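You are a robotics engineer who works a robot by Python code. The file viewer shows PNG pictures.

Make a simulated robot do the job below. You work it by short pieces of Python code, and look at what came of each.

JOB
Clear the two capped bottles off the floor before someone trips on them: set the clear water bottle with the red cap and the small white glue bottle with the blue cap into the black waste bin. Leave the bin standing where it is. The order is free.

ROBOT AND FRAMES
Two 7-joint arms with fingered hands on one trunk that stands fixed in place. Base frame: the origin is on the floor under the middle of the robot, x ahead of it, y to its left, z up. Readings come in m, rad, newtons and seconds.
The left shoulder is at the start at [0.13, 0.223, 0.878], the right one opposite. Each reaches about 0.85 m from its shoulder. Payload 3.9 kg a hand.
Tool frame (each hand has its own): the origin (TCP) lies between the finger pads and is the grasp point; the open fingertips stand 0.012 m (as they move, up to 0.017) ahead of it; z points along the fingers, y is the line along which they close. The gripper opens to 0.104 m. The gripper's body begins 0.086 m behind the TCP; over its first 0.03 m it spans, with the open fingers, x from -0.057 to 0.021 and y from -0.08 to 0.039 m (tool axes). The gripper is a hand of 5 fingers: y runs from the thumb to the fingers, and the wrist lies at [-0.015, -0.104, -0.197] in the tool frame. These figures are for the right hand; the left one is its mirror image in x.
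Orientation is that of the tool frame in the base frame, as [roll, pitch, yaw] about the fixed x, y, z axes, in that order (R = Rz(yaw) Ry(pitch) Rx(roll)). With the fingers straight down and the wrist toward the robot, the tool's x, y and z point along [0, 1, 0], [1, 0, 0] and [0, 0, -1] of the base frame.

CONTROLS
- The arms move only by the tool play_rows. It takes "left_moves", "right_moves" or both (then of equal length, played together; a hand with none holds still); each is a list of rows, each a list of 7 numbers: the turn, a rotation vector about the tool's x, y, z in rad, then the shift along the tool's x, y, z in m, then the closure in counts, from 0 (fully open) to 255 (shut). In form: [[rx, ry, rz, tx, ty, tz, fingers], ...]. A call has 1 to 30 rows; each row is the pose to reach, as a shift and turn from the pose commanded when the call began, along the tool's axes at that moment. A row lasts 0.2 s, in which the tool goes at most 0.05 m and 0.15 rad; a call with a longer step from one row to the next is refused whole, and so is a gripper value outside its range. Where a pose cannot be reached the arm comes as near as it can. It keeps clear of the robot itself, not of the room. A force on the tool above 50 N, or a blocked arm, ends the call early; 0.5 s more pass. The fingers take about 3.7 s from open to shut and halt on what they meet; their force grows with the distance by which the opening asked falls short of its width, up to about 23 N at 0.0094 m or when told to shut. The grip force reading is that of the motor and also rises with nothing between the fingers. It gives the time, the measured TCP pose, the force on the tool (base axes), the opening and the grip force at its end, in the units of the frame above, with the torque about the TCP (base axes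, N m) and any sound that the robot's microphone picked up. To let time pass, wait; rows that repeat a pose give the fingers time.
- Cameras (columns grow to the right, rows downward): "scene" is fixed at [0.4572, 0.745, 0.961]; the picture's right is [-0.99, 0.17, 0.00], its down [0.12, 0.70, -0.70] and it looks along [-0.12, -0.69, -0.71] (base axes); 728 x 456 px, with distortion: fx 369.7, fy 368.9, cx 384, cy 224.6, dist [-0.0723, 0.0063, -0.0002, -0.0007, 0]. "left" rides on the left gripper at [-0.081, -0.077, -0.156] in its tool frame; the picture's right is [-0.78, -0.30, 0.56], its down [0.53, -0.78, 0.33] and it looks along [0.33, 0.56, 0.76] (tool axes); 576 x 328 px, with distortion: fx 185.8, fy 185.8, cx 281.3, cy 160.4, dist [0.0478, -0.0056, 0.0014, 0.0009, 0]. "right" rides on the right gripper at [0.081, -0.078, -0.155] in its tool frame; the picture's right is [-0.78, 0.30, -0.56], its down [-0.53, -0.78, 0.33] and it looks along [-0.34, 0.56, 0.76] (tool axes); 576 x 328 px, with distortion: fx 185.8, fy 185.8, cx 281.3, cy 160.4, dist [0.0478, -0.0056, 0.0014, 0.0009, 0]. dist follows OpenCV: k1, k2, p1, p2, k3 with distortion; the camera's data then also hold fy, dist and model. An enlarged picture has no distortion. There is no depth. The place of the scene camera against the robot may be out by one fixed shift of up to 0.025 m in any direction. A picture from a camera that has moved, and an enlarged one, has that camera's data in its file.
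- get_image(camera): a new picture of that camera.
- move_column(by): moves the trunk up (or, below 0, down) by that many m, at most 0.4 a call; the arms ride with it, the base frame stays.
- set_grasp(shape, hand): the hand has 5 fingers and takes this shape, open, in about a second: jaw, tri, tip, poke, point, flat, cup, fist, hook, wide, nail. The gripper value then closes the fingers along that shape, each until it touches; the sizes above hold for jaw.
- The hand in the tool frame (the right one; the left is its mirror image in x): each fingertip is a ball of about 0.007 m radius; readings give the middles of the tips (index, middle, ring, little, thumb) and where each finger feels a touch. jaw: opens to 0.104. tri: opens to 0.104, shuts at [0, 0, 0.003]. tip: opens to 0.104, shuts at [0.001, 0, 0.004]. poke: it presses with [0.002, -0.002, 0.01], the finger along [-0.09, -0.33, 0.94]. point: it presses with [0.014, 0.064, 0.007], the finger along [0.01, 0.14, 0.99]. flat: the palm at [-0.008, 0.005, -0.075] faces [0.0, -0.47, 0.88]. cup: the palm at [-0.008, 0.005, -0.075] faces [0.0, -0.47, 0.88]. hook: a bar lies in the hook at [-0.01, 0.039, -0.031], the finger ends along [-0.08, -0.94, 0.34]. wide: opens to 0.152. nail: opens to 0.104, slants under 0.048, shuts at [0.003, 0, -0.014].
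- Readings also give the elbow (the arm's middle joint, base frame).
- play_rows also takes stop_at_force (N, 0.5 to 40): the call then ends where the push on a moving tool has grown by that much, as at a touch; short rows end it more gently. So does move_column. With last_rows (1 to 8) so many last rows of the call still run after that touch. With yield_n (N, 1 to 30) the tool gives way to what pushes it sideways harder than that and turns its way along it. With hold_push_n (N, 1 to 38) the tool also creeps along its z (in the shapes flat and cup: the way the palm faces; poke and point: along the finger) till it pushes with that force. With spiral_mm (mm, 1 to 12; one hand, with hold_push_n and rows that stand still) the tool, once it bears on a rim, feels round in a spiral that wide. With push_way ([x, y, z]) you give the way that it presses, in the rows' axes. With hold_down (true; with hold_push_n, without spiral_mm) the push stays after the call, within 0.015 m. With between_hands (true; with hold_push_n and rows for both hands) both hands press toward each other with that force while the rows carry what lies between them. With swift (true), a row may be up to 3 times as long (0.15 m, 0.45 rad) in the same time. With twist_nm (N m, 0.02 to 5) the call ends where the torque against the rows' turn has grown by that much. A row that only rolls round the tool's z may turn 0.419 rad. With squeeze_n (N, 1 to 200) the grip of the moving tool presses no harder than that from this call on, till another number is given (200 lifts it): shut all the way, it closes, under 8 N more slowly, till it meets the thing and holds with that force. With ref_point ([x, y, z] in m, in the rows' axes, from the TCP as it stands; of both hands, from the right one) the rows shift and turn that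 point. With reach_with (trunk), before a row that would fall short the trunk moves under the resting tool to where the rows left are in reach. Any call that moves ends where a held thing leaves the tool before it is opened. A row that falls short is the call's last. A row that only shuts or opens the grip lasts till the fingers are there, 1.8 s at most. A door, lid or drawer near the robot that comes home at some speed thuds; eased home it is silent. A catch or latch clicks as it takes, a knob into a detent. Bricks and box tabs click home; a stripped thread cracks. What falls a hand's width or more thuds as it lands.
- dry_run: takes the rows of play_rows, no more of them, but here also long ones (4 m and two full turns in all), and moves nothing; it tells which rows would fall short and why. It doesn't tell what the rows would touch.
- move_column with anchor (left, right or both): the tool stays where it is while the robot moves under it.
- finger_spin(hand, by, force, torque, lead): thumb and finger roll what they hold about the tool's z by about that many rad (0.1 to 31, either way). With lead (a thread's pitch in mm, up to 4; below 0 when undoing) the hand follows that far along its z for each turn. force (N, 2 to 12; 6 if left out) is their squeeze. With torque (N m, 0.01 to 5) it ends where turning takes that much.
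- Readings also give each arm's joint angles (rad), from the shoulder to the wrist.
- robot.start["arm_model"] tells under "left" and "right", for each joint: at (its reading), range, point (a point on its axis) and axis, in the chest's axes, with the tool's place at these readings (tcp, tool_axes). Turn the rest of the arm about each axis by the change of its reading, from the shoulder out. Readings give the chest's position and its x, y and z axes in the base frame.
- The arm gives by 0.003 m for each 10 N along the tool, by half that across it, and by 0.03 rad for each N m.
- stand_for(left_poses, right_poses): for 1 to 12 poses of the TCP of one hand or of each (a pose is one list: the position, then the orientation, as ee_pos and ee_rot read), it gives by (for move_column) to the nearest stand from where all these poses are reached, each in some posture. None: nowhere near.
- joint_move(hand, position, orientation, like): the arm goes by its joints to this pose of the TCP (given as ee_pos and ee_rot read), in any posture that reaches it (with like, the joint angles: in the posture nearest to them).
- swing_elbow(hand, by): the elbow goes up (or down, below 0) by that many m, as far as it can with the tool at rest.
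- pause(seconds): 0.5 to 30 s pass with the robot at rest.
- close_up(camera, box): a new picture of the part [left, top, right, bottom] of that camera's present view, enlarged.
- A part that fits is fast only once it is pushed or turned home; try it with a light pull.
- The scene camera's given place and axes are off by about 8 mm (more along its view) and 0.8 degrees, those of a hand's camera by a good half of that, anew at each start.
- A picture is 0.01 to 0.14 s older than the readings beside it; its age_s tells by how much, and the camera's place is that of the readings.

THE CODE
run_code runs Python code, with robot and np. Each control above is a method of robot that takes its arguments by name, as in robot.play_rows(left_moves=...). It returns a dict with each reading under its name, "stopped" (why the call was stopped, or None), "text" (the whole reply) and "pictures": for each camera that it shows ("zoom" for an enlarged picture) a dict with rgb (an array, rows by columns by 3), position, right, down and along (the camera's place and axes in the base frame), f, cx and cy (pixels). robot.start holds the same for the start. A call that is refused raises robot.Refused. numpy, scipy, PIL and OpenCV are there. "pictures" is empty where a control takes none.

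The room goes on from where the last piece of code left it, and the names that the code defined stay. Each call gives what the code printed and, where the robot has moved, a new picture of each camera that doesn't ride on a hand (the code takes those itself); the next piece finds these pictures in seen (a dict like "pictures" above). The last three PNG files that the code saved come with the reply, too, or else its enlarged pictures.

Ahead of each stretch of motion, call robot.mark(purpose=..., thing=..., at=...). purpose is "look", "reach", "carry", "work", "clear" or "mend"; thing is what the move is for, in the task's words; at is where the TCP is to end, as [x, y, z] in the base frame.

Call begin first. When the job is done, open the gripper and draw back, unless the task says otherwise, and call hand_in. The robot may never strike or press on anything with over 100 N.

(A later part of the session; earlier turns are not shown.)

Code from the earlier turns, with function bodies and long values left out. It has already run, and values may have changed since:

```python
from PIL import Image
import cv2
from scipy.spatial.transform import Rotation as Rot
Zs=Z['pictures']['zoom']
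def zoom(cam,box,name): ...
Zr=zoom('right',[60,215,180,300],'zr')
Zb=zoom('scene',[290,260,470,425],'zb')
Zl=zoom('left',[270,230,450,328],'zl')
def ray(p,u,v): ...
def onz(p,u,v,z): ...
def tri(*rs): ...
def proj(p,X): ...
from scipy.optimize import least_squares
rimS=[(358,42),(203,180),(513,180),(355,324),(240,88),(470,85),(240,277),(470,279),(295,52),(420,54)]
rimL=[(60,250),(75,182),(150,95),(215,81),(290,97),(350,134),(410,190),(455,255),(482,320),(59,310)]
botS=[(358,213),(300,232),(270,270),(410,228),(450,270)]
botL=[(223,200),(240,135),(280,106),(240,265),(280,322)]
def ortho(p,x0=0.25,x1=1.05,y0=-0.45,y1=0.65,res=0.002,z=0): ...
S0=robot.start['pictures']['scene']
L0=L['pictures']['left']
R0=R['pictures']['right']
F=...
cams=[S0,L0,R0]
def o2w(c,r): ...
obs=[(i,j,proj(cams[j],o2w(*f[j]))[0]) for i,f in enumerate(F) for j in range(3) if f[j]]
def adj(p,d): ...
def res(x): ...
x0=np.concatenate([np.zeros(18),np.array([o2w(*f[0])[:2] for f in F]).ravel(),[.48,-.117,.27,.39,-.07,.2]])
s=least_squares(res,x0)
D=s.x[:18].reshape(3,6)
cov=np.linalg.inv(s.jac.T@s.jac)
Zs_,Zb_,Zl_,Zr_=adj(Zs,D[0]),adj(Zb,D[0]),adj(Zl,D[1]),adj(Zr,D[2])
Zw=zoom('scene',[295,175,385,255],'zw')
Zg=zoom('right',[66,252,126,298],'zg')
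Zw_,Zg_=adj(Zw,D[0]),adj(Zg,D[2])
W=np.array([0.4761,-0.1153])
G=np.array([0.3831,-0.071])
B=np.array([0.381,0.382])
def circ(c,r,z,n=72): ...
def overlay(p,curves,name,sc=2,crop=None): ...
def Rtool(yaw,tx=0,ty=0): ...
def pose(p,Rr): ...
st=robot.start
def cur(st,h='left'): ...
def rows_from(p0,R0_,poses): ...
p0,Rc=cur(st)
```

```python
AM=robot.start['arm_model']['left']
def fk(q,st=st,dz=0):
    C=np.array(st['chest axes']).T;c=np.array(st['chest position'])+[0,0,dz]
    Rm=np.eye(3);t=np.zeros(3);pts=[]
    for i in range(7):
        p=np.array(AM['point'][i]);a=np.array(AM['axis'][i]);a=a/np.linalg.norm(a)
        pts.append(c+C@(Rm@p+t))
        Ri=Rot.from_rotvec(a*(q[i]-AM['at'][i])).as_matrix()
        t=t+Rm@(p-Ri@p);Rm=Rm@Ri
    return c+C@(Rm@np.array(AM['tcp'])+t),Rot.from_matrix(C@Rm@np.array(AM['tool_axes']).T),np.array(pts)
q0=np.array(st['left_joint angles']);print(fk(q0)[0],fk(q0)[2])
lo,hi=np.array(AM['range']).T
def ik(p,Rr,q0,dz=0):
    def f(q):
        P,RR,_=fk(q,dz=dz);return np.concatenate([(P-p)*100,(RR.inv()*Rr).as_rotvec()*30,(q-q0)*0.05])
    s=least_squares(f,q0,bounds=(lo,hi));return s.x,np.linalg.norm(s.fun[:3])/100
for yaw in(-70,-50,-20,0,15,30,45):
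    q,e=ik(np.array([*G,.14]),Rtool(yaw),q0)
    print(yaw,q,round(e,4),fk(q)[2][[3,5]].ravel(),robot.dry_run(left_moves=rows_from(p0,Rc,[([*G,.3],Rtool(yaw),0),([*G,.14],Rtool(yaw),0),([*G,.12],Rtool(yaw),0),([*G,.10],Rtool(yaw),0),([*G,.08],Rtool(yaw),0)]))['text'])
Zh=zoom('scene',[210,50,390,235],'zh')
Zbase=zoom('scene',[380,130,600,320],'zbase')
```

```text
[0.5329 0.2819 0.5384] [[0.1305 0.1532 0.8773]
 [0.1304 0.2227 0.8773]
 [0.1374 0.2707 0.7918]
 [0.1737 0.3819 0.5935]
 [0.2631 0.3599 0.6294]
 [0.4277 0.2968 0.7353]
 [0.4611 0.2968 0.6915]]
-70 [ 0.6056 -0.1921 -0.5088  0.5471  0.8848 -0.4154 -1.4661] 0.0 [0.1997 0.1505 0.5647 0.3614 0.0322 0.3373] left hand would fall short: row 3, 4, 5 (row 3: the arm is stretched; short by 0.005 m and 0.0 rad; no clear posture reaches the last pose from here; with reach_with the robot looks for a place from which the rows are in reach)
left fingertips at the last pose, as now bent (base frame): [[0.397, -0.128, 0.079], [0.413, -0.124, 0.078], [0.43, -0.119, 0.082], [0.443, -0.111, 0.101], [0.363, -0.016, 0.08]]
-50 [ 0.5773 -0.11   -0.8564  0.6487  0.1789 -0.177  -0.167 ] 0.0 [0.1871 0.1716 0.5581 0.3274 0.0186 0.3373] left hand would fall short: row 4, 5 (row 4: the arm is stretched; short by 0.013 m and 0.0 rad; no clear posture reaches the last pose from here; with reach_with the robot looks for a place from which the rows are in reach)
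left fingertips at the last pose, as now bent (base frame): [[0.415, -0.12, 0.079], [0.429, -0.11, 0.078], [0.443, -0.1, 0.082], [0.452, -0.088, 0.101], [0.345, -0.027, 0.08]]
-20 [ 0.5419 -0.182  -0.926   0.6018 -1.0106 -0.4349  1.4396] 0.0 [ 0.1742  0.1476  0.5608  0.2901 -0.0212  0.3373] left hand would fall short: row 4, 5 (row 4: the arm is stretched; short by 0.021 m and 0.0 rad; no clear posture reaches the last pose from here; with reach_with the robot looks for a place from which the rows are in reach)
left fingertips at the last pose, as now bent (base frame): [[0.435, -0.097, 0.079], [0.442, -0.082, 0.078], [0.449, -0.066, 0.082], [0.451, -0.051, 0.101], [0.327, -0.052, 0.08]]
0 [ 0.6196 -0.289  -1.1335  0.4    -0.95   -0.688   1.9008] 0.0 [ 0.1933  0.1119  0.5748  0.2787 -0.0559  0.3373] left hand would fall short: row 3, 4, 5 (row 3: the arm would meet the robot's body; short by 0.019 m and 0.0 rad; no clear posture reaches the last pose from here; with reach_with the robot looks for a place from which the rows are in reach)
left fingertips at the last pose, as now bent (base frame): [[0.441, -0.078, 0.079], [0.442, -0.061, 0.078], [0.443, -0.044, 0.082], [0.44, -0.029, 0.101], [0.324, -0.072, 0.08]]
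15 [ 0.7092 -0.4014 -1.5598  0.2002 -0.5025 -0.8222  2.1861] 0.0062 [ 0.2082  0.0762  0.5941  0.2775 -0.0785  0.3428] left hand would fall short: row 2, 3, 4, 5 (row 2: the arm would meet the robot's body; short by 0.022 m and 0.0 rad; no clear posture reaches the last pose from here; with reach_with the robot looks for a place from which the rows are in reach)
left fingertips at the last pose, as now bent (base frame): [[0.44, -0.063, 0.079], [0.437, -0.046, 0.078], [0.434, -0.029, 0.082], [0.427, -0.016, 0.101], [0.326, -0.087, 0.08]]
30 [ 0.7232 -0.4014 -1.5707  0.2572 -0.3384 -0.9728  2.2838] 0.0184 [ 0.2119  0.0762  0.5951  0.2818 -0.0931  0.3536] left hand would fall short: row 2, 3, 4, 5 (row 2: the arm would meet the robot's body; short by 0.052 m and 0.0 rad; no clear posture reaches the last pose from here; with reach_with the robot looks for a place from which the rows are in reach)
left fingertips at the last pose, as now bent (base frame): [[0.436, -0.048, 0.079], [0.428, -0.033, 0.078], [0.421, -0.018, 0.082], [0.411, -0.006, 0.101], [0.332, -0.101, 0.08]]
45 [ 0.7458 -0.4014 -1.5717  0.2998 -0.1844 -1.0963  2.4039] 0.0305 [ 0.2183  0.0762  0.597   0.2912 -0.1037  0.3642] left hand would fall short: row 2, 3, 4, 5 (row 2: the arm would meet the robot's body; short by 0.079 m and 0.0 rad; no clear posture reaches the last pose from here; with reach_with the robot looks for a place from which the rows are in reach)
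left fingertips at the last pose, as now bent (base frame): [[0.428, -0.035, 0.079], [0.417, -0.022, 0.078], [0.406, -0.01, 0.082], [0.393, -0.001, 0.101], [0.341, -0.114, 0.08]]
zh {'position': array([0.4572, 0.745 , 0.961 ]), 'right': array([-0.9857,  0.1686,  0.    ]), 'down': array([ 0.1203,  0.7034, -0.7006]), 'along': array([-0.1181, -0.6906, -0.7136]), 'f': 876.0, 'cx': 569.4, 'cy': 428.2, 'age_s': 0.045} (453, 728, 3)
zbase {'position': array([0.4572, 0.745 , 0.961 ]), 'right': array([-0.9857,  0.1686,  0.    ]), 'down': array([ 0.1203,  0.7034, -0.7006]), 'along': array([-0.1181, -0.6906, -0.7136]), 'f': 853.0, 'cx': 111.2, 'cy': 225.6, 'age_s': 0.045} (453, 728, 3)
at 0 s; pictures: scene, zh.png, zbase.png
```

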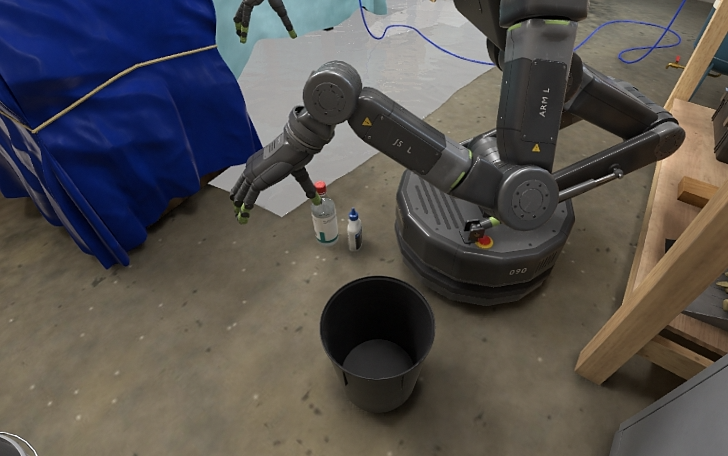

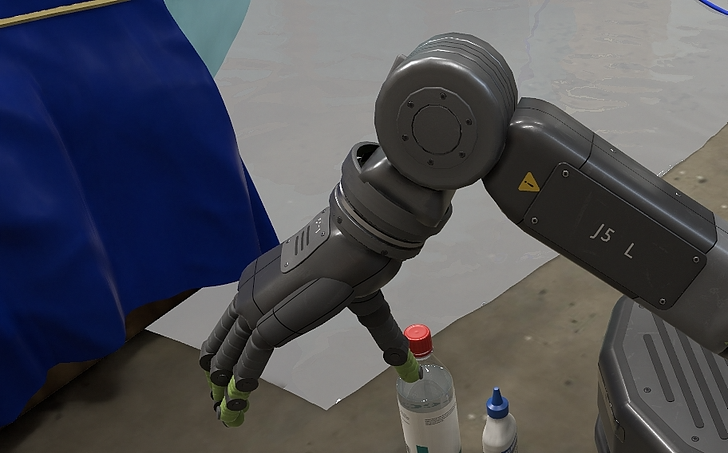

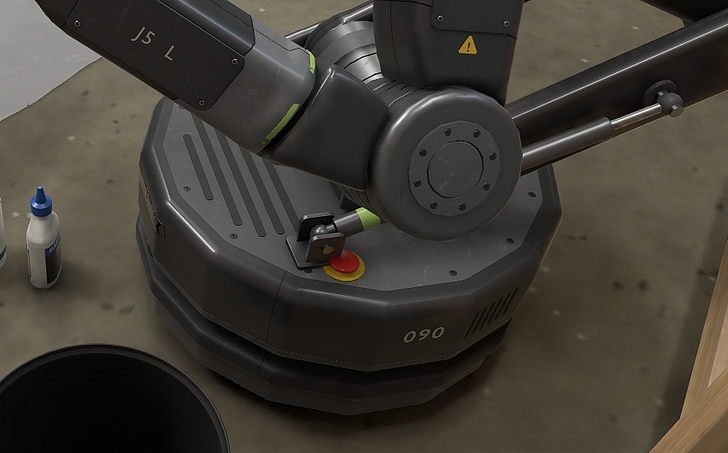

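```python
for yaw in(-20,-10,0,10):
  for ty in(0,-10,-15,-20):
    Rr=Rtool(yaw,0,ty)
    q,e=ik(np.array([*G,.14]),Rr,q0)
    t=robot.dry_run(left_moves=rows_from(p0,Rc,[([*G,z],Rr,0) for z in(.3,.14,.13,.12,.11)]))['text'].split('\n')[0][:110]
    print(yaw,ty,q.round(2),round(e,4),fk(q)[2][5],t)
for yaw in(-20,0,20,40,60):
    q,e=ik(np.array([*B,.14])+Rtool(yaw).apply([-.04,.022,0]),Rtool(yaw,0,-12),q0);print('bin',yaw,q.round(2),e)
for yaw in(-60,-45,-30,-15):
    q,e=ik(np.array([*W,.23]),Rtool(yaw,0,0),q0);print('W',yaw,q.round(2),e)
```

```text
-20 0 [ 0.54 -0.18 -0.93  0.6  -1.01 -0.43  1.44] 0.0 [ 0.2901 -0.0212  0.3373] left hand would fall short: row 5 (row 5: the arm is stretched; short by 0.012 m and 0.0 rad; no clear posture
-20 -10 [ 0.42 -0.32 -0.16  0.65 -0.17 -0.08 -0.06] 0.0 [0.3017 0.0108 0.3317] left hand would fall short: row 4, 5 (row 4: the arm would meet the robot's body; short by 0.01 m and 0.0 rad;
-20 -15 [ 0.46 -0.21 -0.43  0.64  0.09 -0.08  0.04] 0.0 [0.3074 0.0263 0.3267] left hand would fall short: row 4, 5 (row 4: the arm would meet the robot's body; short by 0.01 m and 0.0 rad;
-20 -20 [ 0.54 -0.11 -0.74  0.6   0.32 -0.03  0.19] 0.0 [0.3128 0.0414 0.3203] left hand would fall short: row 5 (row 5: the arm is stretched; short by 0.008 m and 0.0 rad; no clear posture
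-10 0 [ 0.58 -0.22 -1.06  0.53 -0.99 -0.58  1.69] 0.0 [ 0.2829 -0.038   0.3373] left hand would fall short: row 4, 5 (row 4: the arm would meet the robot's body; short by 0.01 m and 0.0 rad;
-10 -10 [ 0.51 -0.16 -0.85  0.63 -1.1  -0.36  1.69] 0.0 [ 0.2888 -0.0045  0.3317] left hand would fall short: row 5 (row 5: the arm is stretched; short by 0.009 m and 0.0 rad; no clear posture
-10 -15 [ 0.4  -0.35 -0.05  0.63 -0.05 -0.   -0.11] 0.0 [0.2916 0.0117 0.3267] left hand would fall short: row 5 (row 5: the arm is stretched; short by 0.007 m and 0.0 rad; no clear posture
-10 -20 [ 0.43 -0.24 -0.32  0.61  0.13  0.01  0.06] 0.0 [0.2944 0.0274 0.3203] left hand would fall short: row 5 (row 5: joint 7 at its end (1 is at the shoulder); short by 0.008 m and 0.0 
0 0 [ 0.62 -0.29 -1.13  0.4  -0.95 -0.69  1.9 ] 0.0 [ 0.2787 -0.0559  0.3373] left hand would fall short: row 3, 4, 5 (row 3: the arm would meet the robot's body; short by 0.009 m and 0.0 
0 -10 [ 0.56 -0.18 -1.03  0.57 -1.05 -0.53  1.97] 0.0 [ 0.2787 -0.0219  0.3317] left hand would fall short: row 4, 5 (row 4: the arm would meet the robot's body; short by 0.005 m and 0.0 rad
0 -15 [ 0.54 -0.14 -1.02  0.6  -1.13 -0.45  2.08] 0.0 [ 0.2787 -0.0054  0.3267] left hand would fall short: row 5 (row 5: the arm is stretched; short by 0.012 m and 0.0 rad; no clear posture
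0 -20 [ 0.56 -0.1  -1.08  0.59 -1.21 -0.4   2.29] 0.0 [0.2787 0.0106 0.3203] left hand would fall short: row 5 (row 5: the arm is stretched; short by 0.011 m and 0.0 rad; no clear posture
10 0 [ 0.7  -0.4  -1.52  0.18 -0.6  -0.76  2.16] 0.0022 [ 0.2774 -0.0726  0.3393] left hand would fall short: row 2, 3, 4, 5 (row 2: the arm would meet the robot's body; short by 0.014 m and 0
10 -10 [ 0.59 -0.24 -1.11  0.47 -1.01 -0.66  2.16] 0.0 [ 0.2718 -0.0408  0.3317] left hand would fall short: row 3, 4, 5 (row 3: the arm would meet the robot's body; short by 0.004 m and 0.0 
10 -15 [ 0.57 -0.19 -1.12  0.52 -1.08 -0.6   2.27] 0.0 [ 0.2689 -0.0245  0.3267] left hand would fall short: row 4, 5 (row 4: the arm is stretched; short by 0.008 m and 0.0 rad; no clear post
10 -20 [ 0.57 -0.15 -1.16  0.54 -1.15 -0.55  2.43] 0.0 [ 0.2661 -0.0087  0.3203] left hand would fall short: row 4, 5 (row 4: the arm is stretched; short by 0.006 m and 0.0 rad; no clear post
bin -20 [ 0.47  0.21  0.48  0.65  1.2  -0.82 -1.64] 9.855774537999147e-06
bin 0 [ 0.4   0.14  0.46  0.77  1.24 -0.59 -1.36] 8.88627765219453e-06
bin 20 [ 0.34  0.4  -0.3   0.85  0.5  -0.02  0.39] 5.3196447228229544e-06
bin 40 [ 0.35  0.06  0.36  0.88  0.16 -0.15  0.3 ] 3.761817272806307e-06
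bin 60 [ 0.56 -0.19  1.    0.86 -0.2  -0.12  0.24] 5.317548960327364e-06
W -60 [ 0.73 -0.17 -0.73  0.81  0.46 -0.55 -0.61] 5.877852789604359e-06
W -45 [ 0.66 -0.19 -0.71  0.87  0.07 -0.51 -0.1 ] 4.455077611287316e-06
W -30 [ 0.59 -0.26 -0.63  0.87 -0.36 -0.52  0.36] 4.8770229118249456e-06
W -15 [ 0.61 -0.28 -0.73  0.82 -0.65 -0.64  0.91] 6.299887939200049e-06
at 0 s; pictures: scene
```

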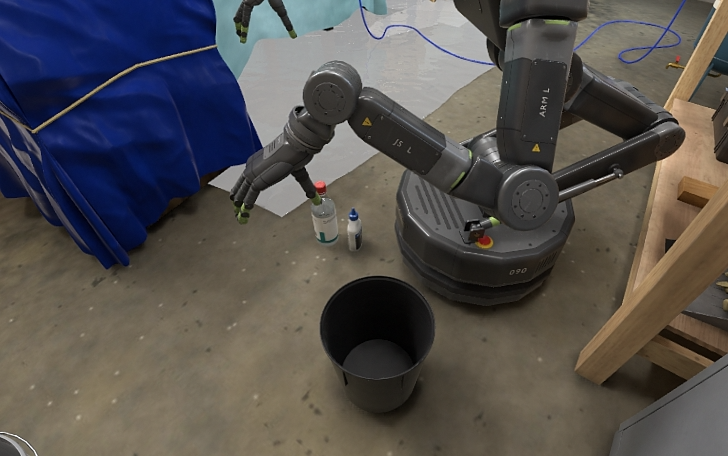

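```python
for z in(.14,.12,.11,.10,.09,.08,.07,.06,.05):
    print(z,robot.stand_for(left_poses=[pose([*B,z],Rtool(30))])['text'],ik(np.array([*B,z]),Rtool(30),q0)[0][3].round(2))
from scipy.spatial.transform import Slerp
from scipy.interpolate import BSpline
def path(ctrl,Ra,Rb,ga,gb,vmax=0.04,ramp=3,rot_end=1.0,rot_start=0.0,g_end=1.0,g_start=0.0,n=None):
    ctrl=np.array(ctrl,float);k=min(3,len(ctrl)-1)
    kn=np.r_[[0]*k,np.linspace(0,1,len(ctrl)-k+1),[1]*k]
    P=BSpline(kn,ctrl,k)(np.linspace(0,1,600));s=np.r_[0,np.cumsum(np.linalg.norm(np.diff(P,axis=0),axis=1))]
    n=n or int(np.ceil(s[-1]/vmax+ramp))
    i=np.arange(n);v=np.minimum(1,np.minimum(i+1,n-i)/(ramp+1));u=np.cumsum(v)/v.sum()
    sl=Slerp([0,1],Rot.concatenate([Ra,Rb]));out=[]
    for j,a in enumerate(u):
        p=np.array([np.interp(a*s[-1],s,P[:,d]) for d in range(3)])
        r=np.clip((a-rot_start)/(rot_end-rot_start),0,1);r=r*r*(3-2*r)
        g=np.clip(((j+1)/n-g_start)/(g_end-g_start),0,1)
        out.append((p,sl(r),ga+(gb-ga)*g))
    return out
RG=Rtool(0,0,-12)
gG=np.array([*G,.1375])-RG.apply([0.002,0,0.0035])
pre=gG+np.array([-0.004,0.012,0.07])
pa=path([p0,[.46,.13,.42],pre+[0,.03,.10],pre],Rc,RG,0,125,vmax=0.045,g_end=0.8)
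print(gG,len(pa),robot.dry_run(left_moves=rows_from(p0,Rc,pa+[(gG,RG,125)]))['text'])
q=q0
for p,Rr,g in pa+[(gG,RG,125)]:
    q,e=ik(p,Rr,q);print(p,q.round(2))
```

```text
0.14 by: 0.0 0.99
0.12 by: 0.0 0.83
0.11 by: None 0.74
0.1 by: None 0.63
0.09 by: None 0.49
0.08 by: None 0.23
0.07 by: None 0.16
0.06 by: None 0.15
0.05 by: None 0.14
[ 0.3831 -0.0722  0.1413] 15 every row is in reach
left fingertips at the last pose, as now bent (base frame): [[0.441, -0.08, 0.141], [0.442, -0.063, 0.137], [0.443, -0.046, 0.137], [0.44, -0.027, 0.153], [0.324, -0.073, 0.141]]
[0.5299 0.2748 0.5298] [ 0.51  0.5  -0.08  2.14  0.36 -1.49  0.32]
[0.5223 0.2591 0.518 ] [ 0.48  0.47 -0.11  2.16  0.31 -1.47  0.34]
[0.5109 0.2357 0.5004] [ 0.44  0.43 -0.17  2.17  0.23 -1.44  0.37]
[0.4957 0.2043 0.477 ] [ 0.38  0.37 -0.24  2.17  0.13 -1.39  0.41]
[0.4805 0.1731 0.4534] [ 0.32  0.31 -0.31  2.15  0.03 -1.32  0.45]
[0.4654 0.1419 0.4297] [ 0.27  0.26 -0.37  2.11 -0.06 -1.25  0.49]
[0.4505 0.111  0.4054] [ 0.22  0.2  -0.42  2.06 -0.14 -1.17  0.53]
[0.4359 0.0805 0.3806] [ 0.18  0.15 -0.47  1.99 -0.22 -1.08  0.58]
[0.4219 0.0505 0.3547] [ 0.15  0.09 -0.51  1.9  -0.3  -0.98  0.63]
[0.4087 0.0214 0.3276] [ 0.13  0.03 -0.54  1.79 -0.38 -0.88  0.68]
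[ 0.3966 -0.0064  0.2985] [ 0.12 -0.03 -0.55  1.65 -0.47 -0.77  0.75]
[ 0.3866 -0.0318  0.2666] [ 0.13 -0.1  -0.54  1.49 -0.57 -0.66  0.83]
[ 0.3812 -0.0482  0.2403] [ 0.15 -0.15 -0.52  1.35 -0.68 -0.56  0.91]
[ 0.3794 -0.0568  0.2213] [ 0.17 -0.19 -0.49  1.24 -0.76 -0.49  0.98]
[ 0.3791 -0.0602  0.2113] [ 0.19 -0.21 -0.47  1.17 -0.82 -0.46  1.02]
[ 0.3831 -0.0722  0.1413] [ 0.47 -0.23 -0.69  0.59 -1.33 -0.41  1.9 ]
at 0 s; pictures: scene
```

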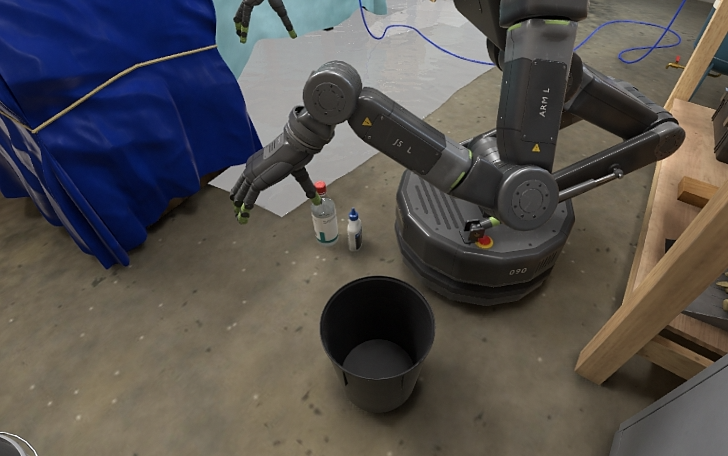

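```python
robot.mark(purpose='reach',thing='small white glue bottle with the blue cap',at=[float(v) for v in gG])
st=robot.move_column(by=-0.035);print(st['text'])
cmd=list(cur(st))
def play(pa,check=True,**kw):
    global st,cmd
    rows=rows_from(cmd[0],cmd[1],pa)
    if check:
        t=robot.dry_run(left_moves=rows)['text']
        if not t.startswith('every row'):raise RuntimeError(t)
    st=robot.play_rows(left_moves=rows,**kw)
    cmd=[np.array(pa[-1][0]),pa[-1][1]] if not st['stopped'] else list(cur(st))
    print('\n'.join(l for l in st['text'].split('\n') if not l.startswith('right_')))
    p,Rr=cur(st);print('err',p-pa[-1][0],(Rr*pa[-1][1].inv()).as_rotvec())
pa=path([cmd[0],[.46,.13,.40],pre+[0,.03,.09],pre],cmd[1],RG,0,125,vmax=0.045,g_end=0.8)
t=robot.dry_run(left_moves=rows_from(*cmd,pa+[(gG,RG,125)]))['text'];print(t)
if t.startswith('every row'):
    play(pa)
    L1=robot.get_image(camera='left')['pictures']['left']
    cv_=[circ(W,.017,.243),circ(W,.038,.15),circ(G,.0138,.145),circ(G,.0138,.130),circ(G,.003,.172,12)]
    overlay(L1,cv_,'l1')
    Z1=zoom('scene',[280,130,440,260],'z1')
```

```text
time_s: 1.1
left_ee_pos: [0.5338, 0.2821, 0.5025]
left_ee_rot: [3.138, 0.0, 1.573]
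left_force: [0.8, -0.4, -0.5]
left_moment: [-0.03, 0.0, 0.01]
left_gripper_width: 0.1036
left_finger_force: 0.0
left_shape: jaw
left_fingertips: [[-0.006, 0.0576, 0.0035], [0.0113, 0.0587, 0.0037], [0.0283, 0.0595, 0.0008], [0.0432, 0.0572, -0.0195], [0.0008, -0.0595, 0.0016]]
left_joint angles: [0.574, 0.581, -0.051, 2.239, 0.435, -1.532, 0.384]
left_elbow: [0.1815, 0.4009, 0.5556]
right_ee_pos: [0.5552, -0.198, 0.6168]
right_ee_rot: [3.137, 0.003, 1.571]
right_force: [0.6, 0.3, 0.4]
right_moment: [0.01, 0.03, -0.01]
right_gripper_width: 0.1037
right_finger_force: 0.0
right_shape: jaw
right_fingertips: [[0.0054, 0.0579, 0.003], [-0.0105, 0.0593, 0.005], [-0.0287, 0.0595, 0.0008], [-0.0431, 0.0569, -0.0189], [0.0007, -0.0591, 0.0021]]
right_joint angles: [1.524, 0.935, -0.944, 2.297, -2.346, 1.632, -2.033]
right_elbow: [0.3319, -0.4774, 0.7237]
trunk travel left (down, up): [-0.002, 0.39]
chest position: [0.1201, -0.0001, 0.8477]
chest axes: [[0.8598, 0.0, -0.5106], [0.0, 1.0, 0.0001], [0.5106, -0.0001, 0.8598]]
every row is in reach
left fingertips at the last pose, as now bent (base frame): [[0.438, -0.079, 0.14], [0.439, -0.062, 0.135], [0.44, -0.045, 0.136], [0.438, -0.026, 0.151], [0.321, -0.072, 0.14]]
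time_s: 5.2
left_ee_pos: [0.3779, -0.0604, 0.2128]
left_ee_rot: [-3.133, 0.204, 1.573]
left_force: [-0.4, -0.7, -0.6]
left_moment: [0.02, 0.0, 0.0]
left_gripper_width: 0.0521
left_finger_force: 0.0
left_shape: jaw
left_fingertips: [[-0.0056, 0.0331, 0.0042], [0.0109, 0.0324, 0.0033], [0.0265, 0.0336, -0.0005], [0.0419, 0.0363, -0.0118], [-0.0001, -0.0334, 0.0036]]
left_joint angles: [0.293, 0.005, -0.813, 1.461, -0.682, -0.777, 1.189]
left_elbow: [0.0893, 0.2096, 0.507]
left joints allow a turn about the tool's z of: [4.014, -0.175]
trunk travel left (down, up): [-0.002, 0.39]
chest position: [0.1182, -0.0009, 0.8477]
chest axes: [[0.86, 0.0007, -0.5103], [0.0, 1.0, 0.0014], [0.5103, -0.0012, 0.86]]
err [-0.0012 -0.0002  0.0015] [0.0054 0.0084 0.0004]
z1 {'position': array([0.4572, 0.745 , 0.961 ]), 'right': array([-0.9857,  0.1686,  0.    ]), 'down': array([ 0.1203,  0.7034, -0.7006]), 'along': array([-0.1181, -0.6906, -0.7136]), 'f': 1275.8, 'cx': 447.7, 'cy': 330.2, 'age_s': 0.045} (453, 728, 3)
at 5 s; pictures: scene, l1.png, z1.png
```

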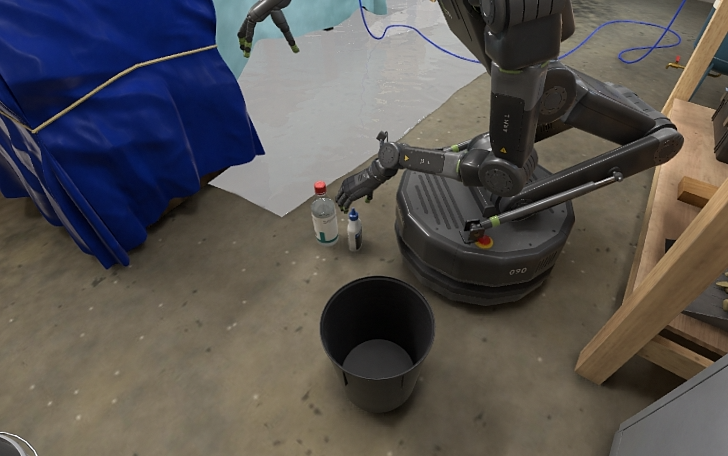

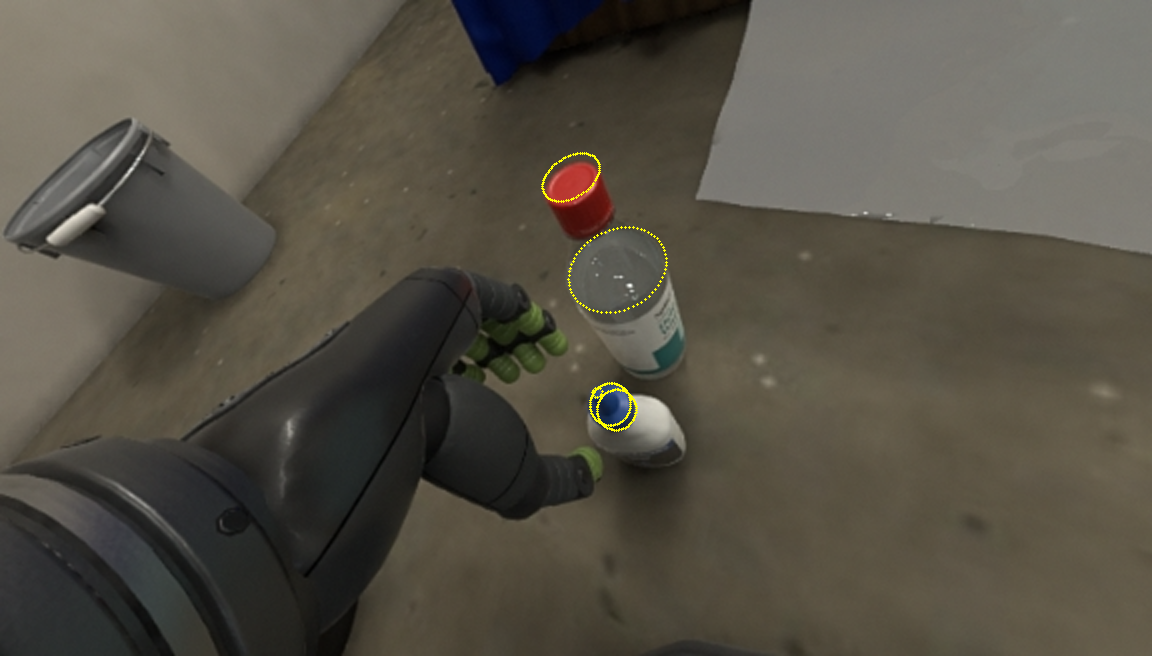

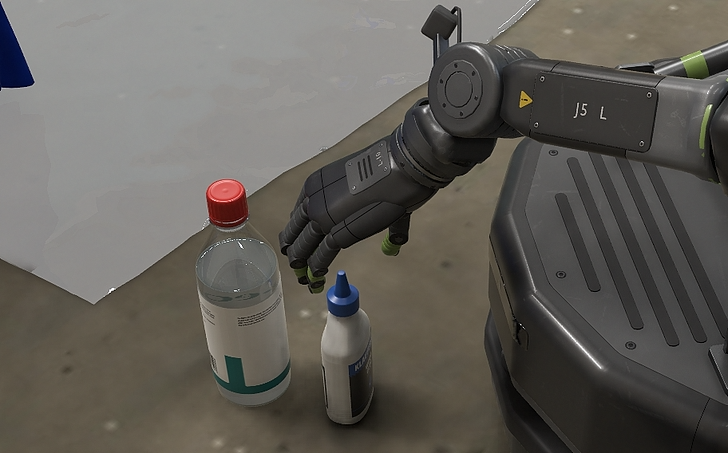

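```python
def ony(p,u,v,y):
    o,d=ray(p,u,v);return o+d*(y-o[1])/d[1]
Z1_=adj(Z1,D[0])
print('knuckle',ony(Z1_,279,240,-0.05),ony(Z1_,279,240,-0.06),ony(Z1_,306,180,-0.055))
def tips(st):
    p,Rr=cur(st);return p+Rr.apply(np.array(st['left_fingertips']))
print(tips(st))
def adjL(p,st):
    Rr=cur(st)[1]*Rc.inv()
    return adj(p,np.r_[Rr.apply(D[1,:3]),Rr.apply(D[1,3:])])
Zl1=zoom('left',[220,140,370,245],'zl1')
print('glue',[ (onz(q,*proj(Zl1,[*G,.172])[0],.172)) for q in (Zl1,adjL(Zl1,st))])
overlay(Zl1,cv_+[tips(st)],'o1')
Z1b=zoom('scene',[305,165,395,255],'z1b')
overlay(adj(Z1b,D[0]),cv_+[tips(st)],'o2')
```

```text
knuckle [ 0.4352 -0.05    0.2372] [ 0.4352 -0.06    0.2284] [ 0.4081 -0.055   0.2943]
[[ 0.411  -0.0667  0.2095]
 [ 0.4102 -0.0504  0.2071]
 [ 0.4114 -0.0343  0.2076]
 [ 0.4142 -0.017   0.2156]
 [ 0.3445 -0.0612  0.2096]]
zl1 {'position': array([ 0.2999, -0.1108,  0.3803]), 'right': array([-0.3002, -0.8733, -0.3837]), 'down': array([-0.7802,  0.4562, -0.4281]), 'along': array([ 0.5489,  0.1708, -0.8182]), 'f': 582.7, 'cx': 246.2, 'cy': 64.0, 'age_s': 0.043} (326, 576, 3)
glue [array([ 0.3831, -0.071 ,  0.172 ]), array([ 0.3859, -0.0727,  0.172 ])]
z1b {'position': array([0.4572, 0.745 , 0.961 ]), 'right': array([-0.9857,  0.1686,  0.    ]), 'down': array([ 0.1203,  0.7034, -0.7006]), 'along': array([-0.1181, -0.6906, -0.7136]), 'f': 1849.0, 'cx': 534.9, 'cy': 300.3, 'age_s': 0.045} (453, 728, 3)
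at 5 s; pictures: o1.png, z1b.png, o2.png
```

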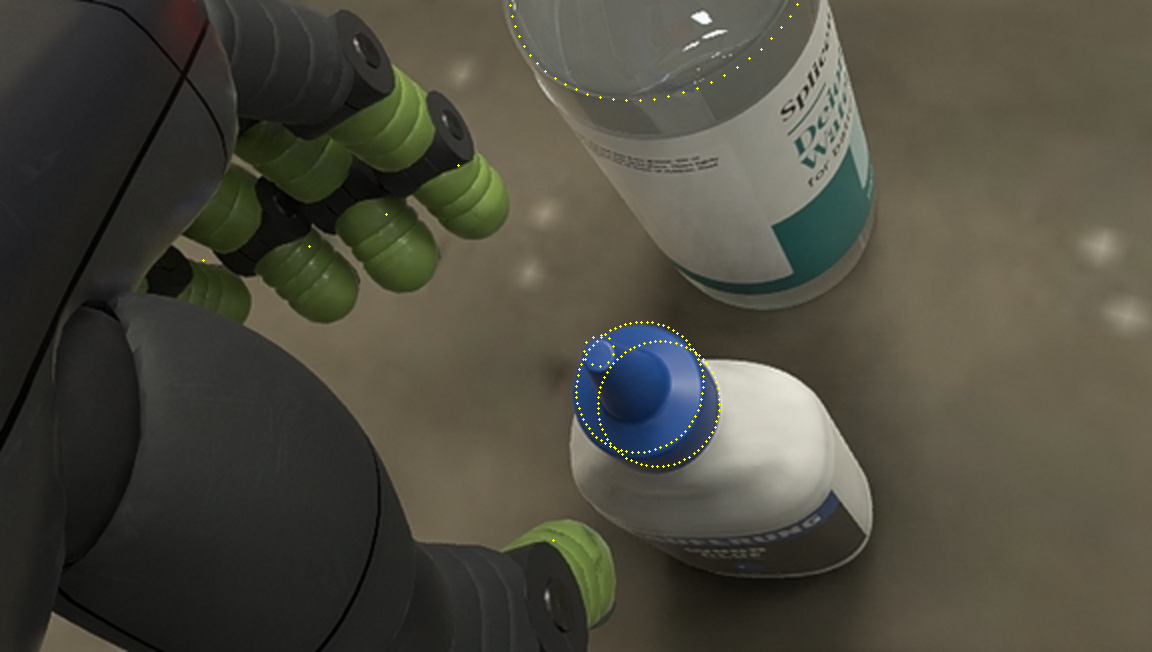

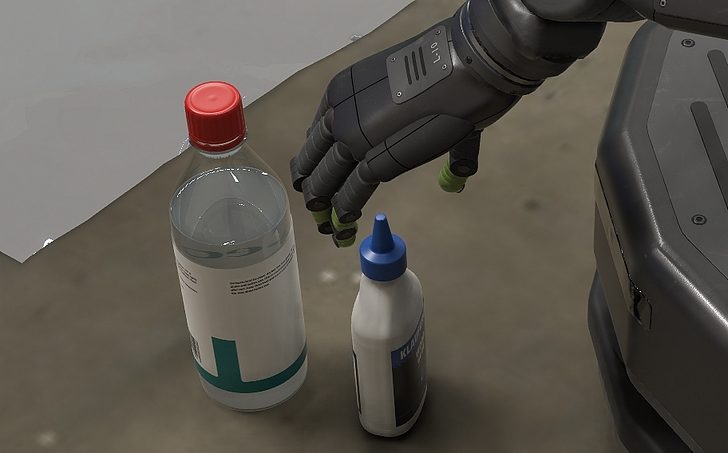

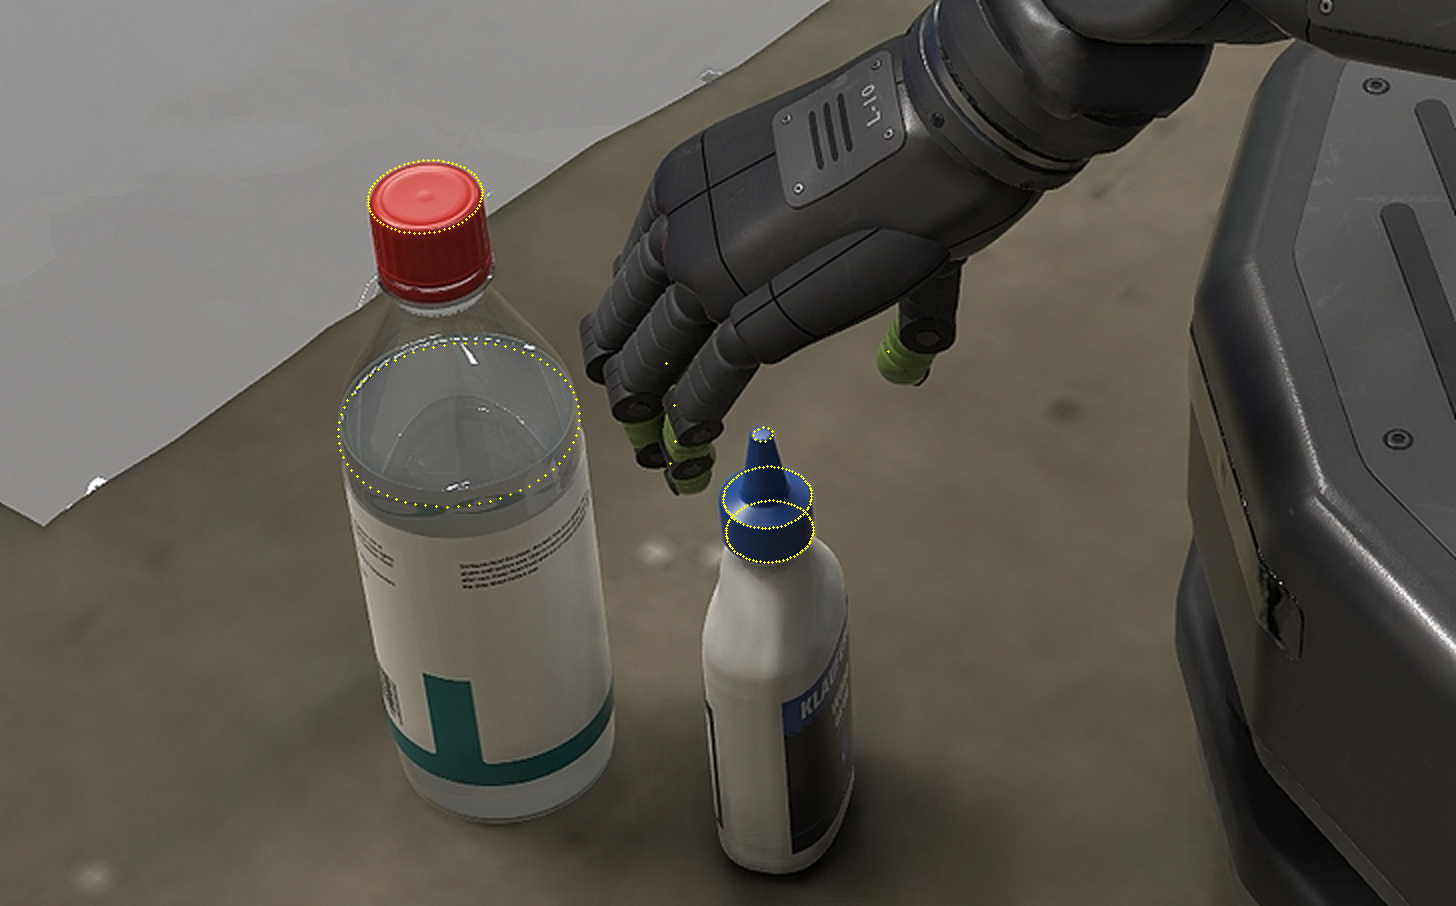

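```python
Z1b_=adj(Z1b,D[0]);T=tips(st)
th=tri(ray(Zl1,565/2,570/2),ray(Z1b_,902/2,360/2));print('thumb',th,th[0]-T[4])
li=tri(ray(Zl1,222/2,298/2),ray(Z1b_,692/2,474/2));print('little',li,li[0]-T[3])
print('nozzle',tri(ray(Zl1,599/2,355/2),ray(Z1b_,762/2,435/2)))
print('redcap',tri(ray(L1,574/2,183/2),ray(Z1b_,427/2,195/2)))
for i,uv in enumerate([(473,203),(403,257),(324,288),(222,298),(565,570)]):
    o,d=ray(Zl1,uv[0]/2,uv[1]/2);x=o+d*((T[i]-o)@d);print(i,x-T[i],onz(Zl1,uv[0]/2,uv[1]/2,T[i][2]-0.002)-T[i])
```

```text
thumb (array([ 0.3405, -0.0605,  0.2058]), [np.float64(0.0001081271427954199), np.float64(0.00010812714279551143)]) [-0.004   0.0008 -0.0038]
little (array([ 0.4081, -0.0165,  0.2106]), [np.float64(1.3269310028897506e-05), np.float64(1.326931002876352e-05)]) [-0.0061  0.0005 -0.005 ]
nozzle (array([ 0.3828, -0.0708,  0.1714]), [np.float64(0.000488684328679949), np.float64(0.000488684328679911)])
redcap (array([ 0.4746, -0.1167,  0.2403]), [np.float64(0.0016016313768992191), np.float64(0.001601631376899294)])
0 [-0.0064  0.0005 -0.0037] [-0.0074  0.0001 -0.002 ]
1 [-0.0074  0.0007 -0.0041] [-0.0086 -0.     -0.002 ]
2 [-0.0073  0.0008 -0.0039] [-0.0084 -0.     -0.002 ]
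3 [-0.0066  0.     -0.0042] [-0.008  -0.0012 -0.002 ]
4 [-0.0045 -0.0001 -0.0011] [-0.0043  0.0002 -0.002 ]
at 5 s; pictures: none, as the robot has not moved
```

```python
cmd=list(cur(st))
gG=np.array([0.3878,-0.0725,0.142])
robot.mark(purpose='reach',thing='small white glue bottle with the blue cap',at=[float(v) for v in gG])
pa=path([cmd[0],gG+[0,0,.04],gG],cmd[1],RG,125,135,vmax=0.018,ramp=2)
play(pa)
Zl2=zoom('left',[220,140,370,245],'zl2')
Z2=zoom('scene',[305,165,395,255],'z2')
```

```text
time_s: 7.1
left_ee_pos: [0.3868, -0.0719, 0.139]
left_ee_rot: [3.135, 0.212, 1.569]
left_force: [0.1, -0.3, 0.1]
left_moment: [0.05, -0.01, -0.02]
left_gripper_width: 0.0496
left_finger_force: 0.1
left_shape: jaw
left_fingertips: [[-0.0066, 0.0321, 0.0041], [0.0111, 0.0318, 0.0044], [0.0272, 0.0318, -0.0002], [0.0421, 0.0347, -0.0122], [-0.0001, -0.0334, 0.0036]]
left_joint angles: [0.49, -0.026, -0.984, 1.04, -0.836, -0.651, 1.627]
left_elbow: [0.1509, 0.1977, 0.4989]
left joints allow a turn about the tool's z of: [2.269, -0.349]
trunk travel left (down, up): [-0.002, 0.39]
chest position: [0.1184, -0.001, 0.8477]
chest axes: [[0.8599, 0.0008, -0.5105], [0.0, 1.0, 0.0015], [0.5105, -0.0013, 0.8599]]
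err [-0.001   0.0006 -0.003 ] [-0.0026 -0.0064 -0.0004]
zl2 {'position': array([ 0.3089, -0.1196,  0.308 ]), 'right': array([-0.2951, -0.8764, -0.3807]), 'down': array([-0.7743,  0.4527, -0.4421]), 'along': array([ 0.5598,  0.1643, -0.8121]), 'f': 582.7, 'cx': 246.2, 'cy': 64.0, 'age_s': 0.018} (326, 576, 3)
z2 {'position': array([0.4572, 0.745 , 0.961 ]), 'right': array([-0.9857,  0.1686,  0.    ]), 'down': array([ 0.1203,  0.7034, -0.7006]), 'along': array([-0.1181, -0.6906, -0.7136]), 'f': 1849.0, 'cx': 534.9, 'cy': 300.3, 'age_s': 0.02} (453, 728, 3)
at 7 s; pictures: scene, zl2.png, z2.png
```

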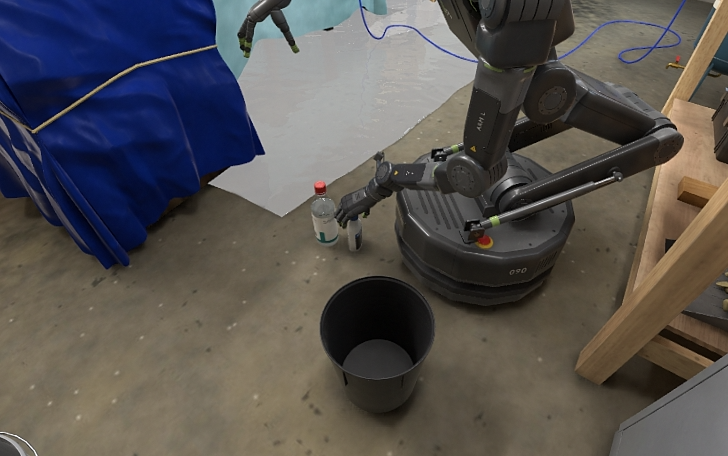

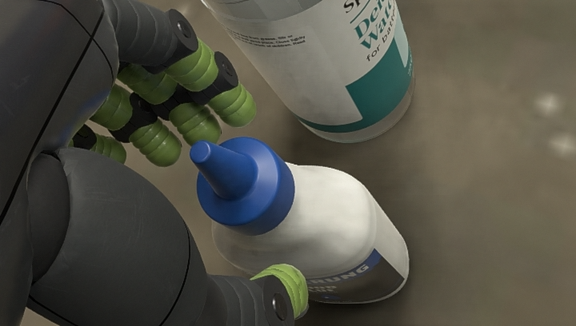

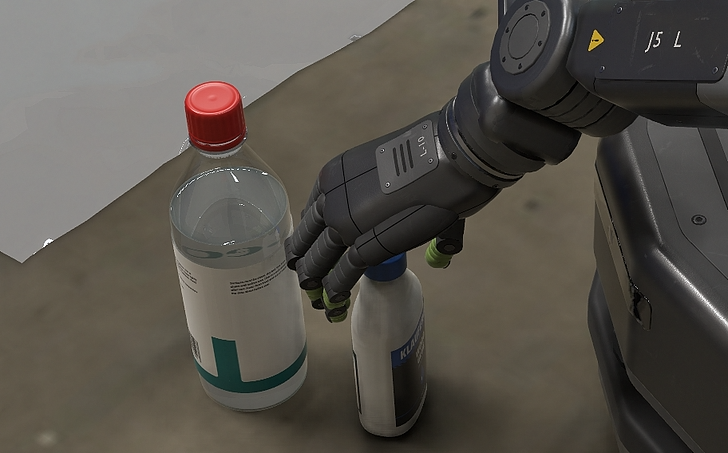

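```python
Z2_=adj(Z2,D[0])
print('thumb',tri(ray(Zl2,282,290),ray(Z2_,437,256)),'cap',onz(Zl2,206,153,.1715))
cmd=list(cur(st))
tg=cmd[0]+[0,-0.0005,0.004]
robot.mark(purpose='reach',thing='small white glue bottle with the blue cap',at=[float(v) for v in tg])
play([(tg,cmd[1],150),(tg,cmd[1],165),(tg,cmd[1],255)],squeeze_n=16)
Zl3=zoom('left',[220,140,370,245],'zl3')
Z3=zoom('scene',[305,165,395,255],'z3')
```

```text
thumb (array([ 0.3501, -0.07  ,  0.1339]), [np.float64(0.0005237527657479459), np.float64(0.0005237527657479673)]) cap [ 0.3828 -0.0726  0.1715]
time_s: 10.2
left_ee_pos: [0.3877, -0.0726, 0.1427]
left_ee_rot: [3.136, 0.213, 1.569]
left_force: [0.9, -0.5, -0.3]
left_mean force: [0.1, -0.13, 0.18]
left_moment: [0.03, 0.0, -0.02]
left_gripper_width: 0.0209
left_finger_force: 14.7
left_shape: jaw
left_fingertips: [[-0.0059, 0.019, 0.0045], [0.0115, 0.017, 0.0041], [0.0268, 0.0119, -0.0001], [0.0424, 0.0148, -0.012], [-0.0002, -0.0185, 0.0024]]
left_touch: [[-0.005, 0.0151, 0.0042], [0.0078, 0.013, 0.0048], -, -, [-0.0003, -0.013, 0.0033]]
left_joint angles: [0.483, -0.019, -0.983, 1.068, -0.82, -0.665, 1.602]
left_elbow: [0.1482, 0.1993, 0.5008]
left joints allow a turn about the tool's z of: [2.443, -0.349]
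trunk travel left (down, up): [-0.002, 0.39]
chest position: [0.1185, -0.001, 0.8477]
chest axes: [[0.8598, 0.0008, -0.5106], [0.0, 1.0, 0.0015], [0.5106, -0.0013, 0.8598]]
err [ 0.0009 -0.0002 -0.0003] [-0.001   0.001  -0.0002]
zl3 {'position': array([ 0.3082, -0.1196,  0.3107]), 'right': array([-0.2924, -0.8763, -0.3829]), 'down': array([-0.7755,  0.4516, -0.4412]), 'along': array([ 0.5596,  0.168 , -0.8116]), 'f': 582.7, 'cx': 246.2, 'cy': 64.0, 'age_s': 0.032} (326, 576, 3)
z3 {'position': array([0.4572, 0.745 , 0.961 ]), 'right': array([-0.9857,  0.1686,  0.    ]), 'down': array([ 0.1203,  0.7034, -0.7006]), 'along': array([-0.1181, -0.6906, -0.7136]), 'f': 1849.0, 'cx': 534.9, 'cy': 300.3, 'age_s': 0.033} (453, 728, 3)
at 10 s; pictures: scene, zl3.png, z3.png
```

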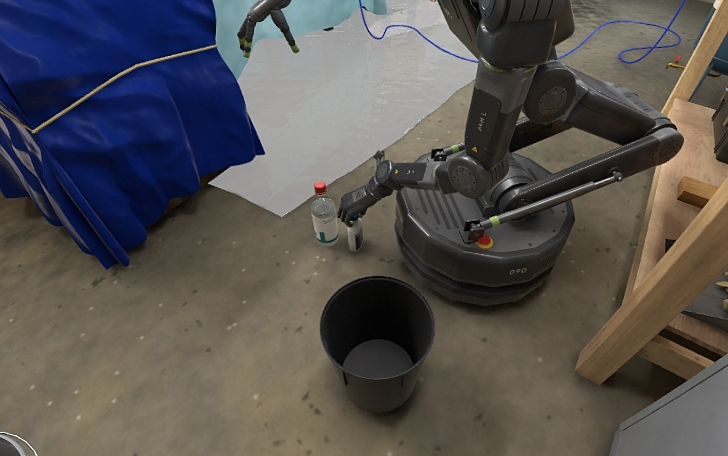

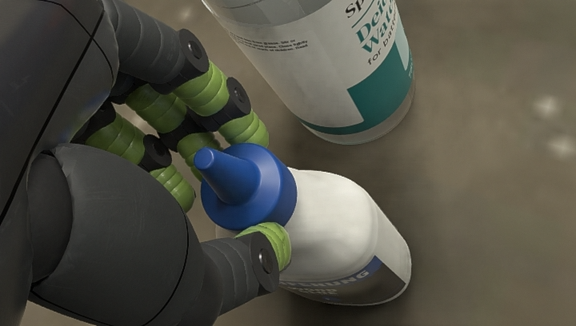

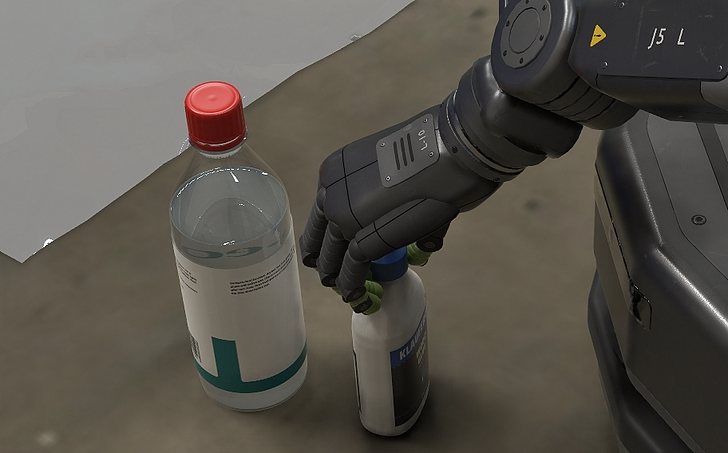

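```python
fk.__defaults__=(st,0)
stG=st
Br=B+[0.004,0]
RB=Rtool(0,0,-12)
plG=np.array([*Br,.147])+Rtool(0).apply([-.042,.02,0])
ab=np.array([*plG[:2],.43])
c=cmd[0]
pa=path([c,c+[0,0,.10],[.385,.02,.38],[.395,.20,.49],[ab[0],ab[1],.49],ab],cmd[1],RB,255,255,vmax=0.04,ramp=4)
q=np.array(st['left_joint angles'])
for p,Rr,g in pa+[(ab*.5+plG*.5,RB,255),(plG,RB,255)]:
    q,e=ik(p,Rr,q);print(p,q.round(2))
t=robot.dry_run(left_moves=rows_from(*cmd,pa+[(plG,RB,255)]))['text'];print(t)
ok=all(p[2]>0.45 for p,_,_ in pa if 0.2<p[1]<0.31)
if ok and t.startswith('every row'):
    robot.mark(purpose='carry',thing='small white glue bottle with the blue cap',at=[float(v) for v in plG])
    play(pa)
    L4=robot.get_image(camera='left')['pictures']['left']
    overlay(L4,[circ(B,.12,.267,200),circ(B,.096,.005)],'l4')
    Z4=zoom('scene',[250,130,520,430],'z4')
```

```text
[ 0.3868 -0.0723  0.1508] [ 0.48 -0.01 -0.98  1.09 -0.8  -0.68  1.58]
[ 0.3868 -0.0715  0.1665] [ 0.47  0.01 -0.99  1.18 -0.75 -0.72  1.51]
[ 0.3867 -0.0688  0.1898] [ 0.45  0.05 -0.99  1.31 -0.68 -0.79  1.44]
[ 0.3867 -0.0623  0.2204] [ 0.43  0.1  -1.    1.47 -0.62 -0.88  1.35]
[ 0.3865 -0.0493  0.2572] [ 0.41  0.16 -1.    1.65 -0.55 -0.98  1.27]
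[ 0.3865 -0.0312  0.2919] [ 0.4   0.22 -0.98  1.81 -0.49 -1.07  1.21]
[ 0.3866 -0.009   0.3241] [ 0.39  0.29 -0.96  1.96 -0.43 -1.14  1.16]
[0.3869 0.0167 0.3536] [ 0.38  0.37 -0.93  2.1  -0.37 -1.21  1.11]
[0.3876 0.0447 0.3809] [ 0.38  0.45 -0.89  2.23 -0.3  -1.26  1.09]
[0.3887 0.0749 0.4058] [ 0.37  0.54 -0.83  2.34 -0.21 -1.3   1.07]
[0.3901 0.1071 0.428 ] [ 0.36  0.65 -0.76  2.43 -0.11 -1.31  1.07]
[0.392  0.1412 0.447 ] [ 0.34  0.79 -0.66  2.5   0.   -1.28  1.1 ]
[0.3941 0.177  0.4625] [ 0.08  0.48 -0.17  2.51  0.22 -1.27  0.58]
[0.3964 0.2143 0.4742] [ 0.03  0.44  0.06  2.51  0.42 -1.28  0.41]
[0.399  0.2527 0.4812] [-0.03  0.55  0.21  2.51  0.57 -1.23  0.41]
[0.4016 0.2916 0.4811] [-0.09  0.6   0.36  2.46  0.72 -1.18  0.34]
[0.4036 0.3208 0.4707] [-0.13  0.62  0.43  2.38  0.82 -1.11  0.25]
[0.4047 0.3356 0.4529] [-0.14  0.61  0.43  2.31  0.84 -1.05  0.19]
[0.405  0.3396 0.4378] [-0.14  0.6   0.41  2.26  0.84 -1.01  0.15]
[0.405 0.34  0.43 ] [-0.14  0.6   0.4   2.24  0.83 -0.99  0.14]
[0.405  0.34   0.2885] [-0.03  0.49  0.16  1.82  0.81 -0.67 -0.12]
[0.405 0.34  0.147] [ 0.22  0.36  0.04  1.2   1.22 -0.42 -0.76]
left hand would fall short: row 13, 14, 15, 16 (row 13: joint 4 at its end (1 is at the shoulder); short by 0.039 m and 0.0 rad; another posture of the arm reaches the last pose; with reach_with the robot looks for a place from which the rows are in reach)
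left fingertips at the last pose, as now bent (base frame): [[0.425, 0.333, 0.145], [0.423, 0.349, 0.141], [0.418, 0.366, 0.142], [0.421, 0.384, 0.15], [0.387, 0.339, 0.145]]
at 10 s; pictures: scene
```

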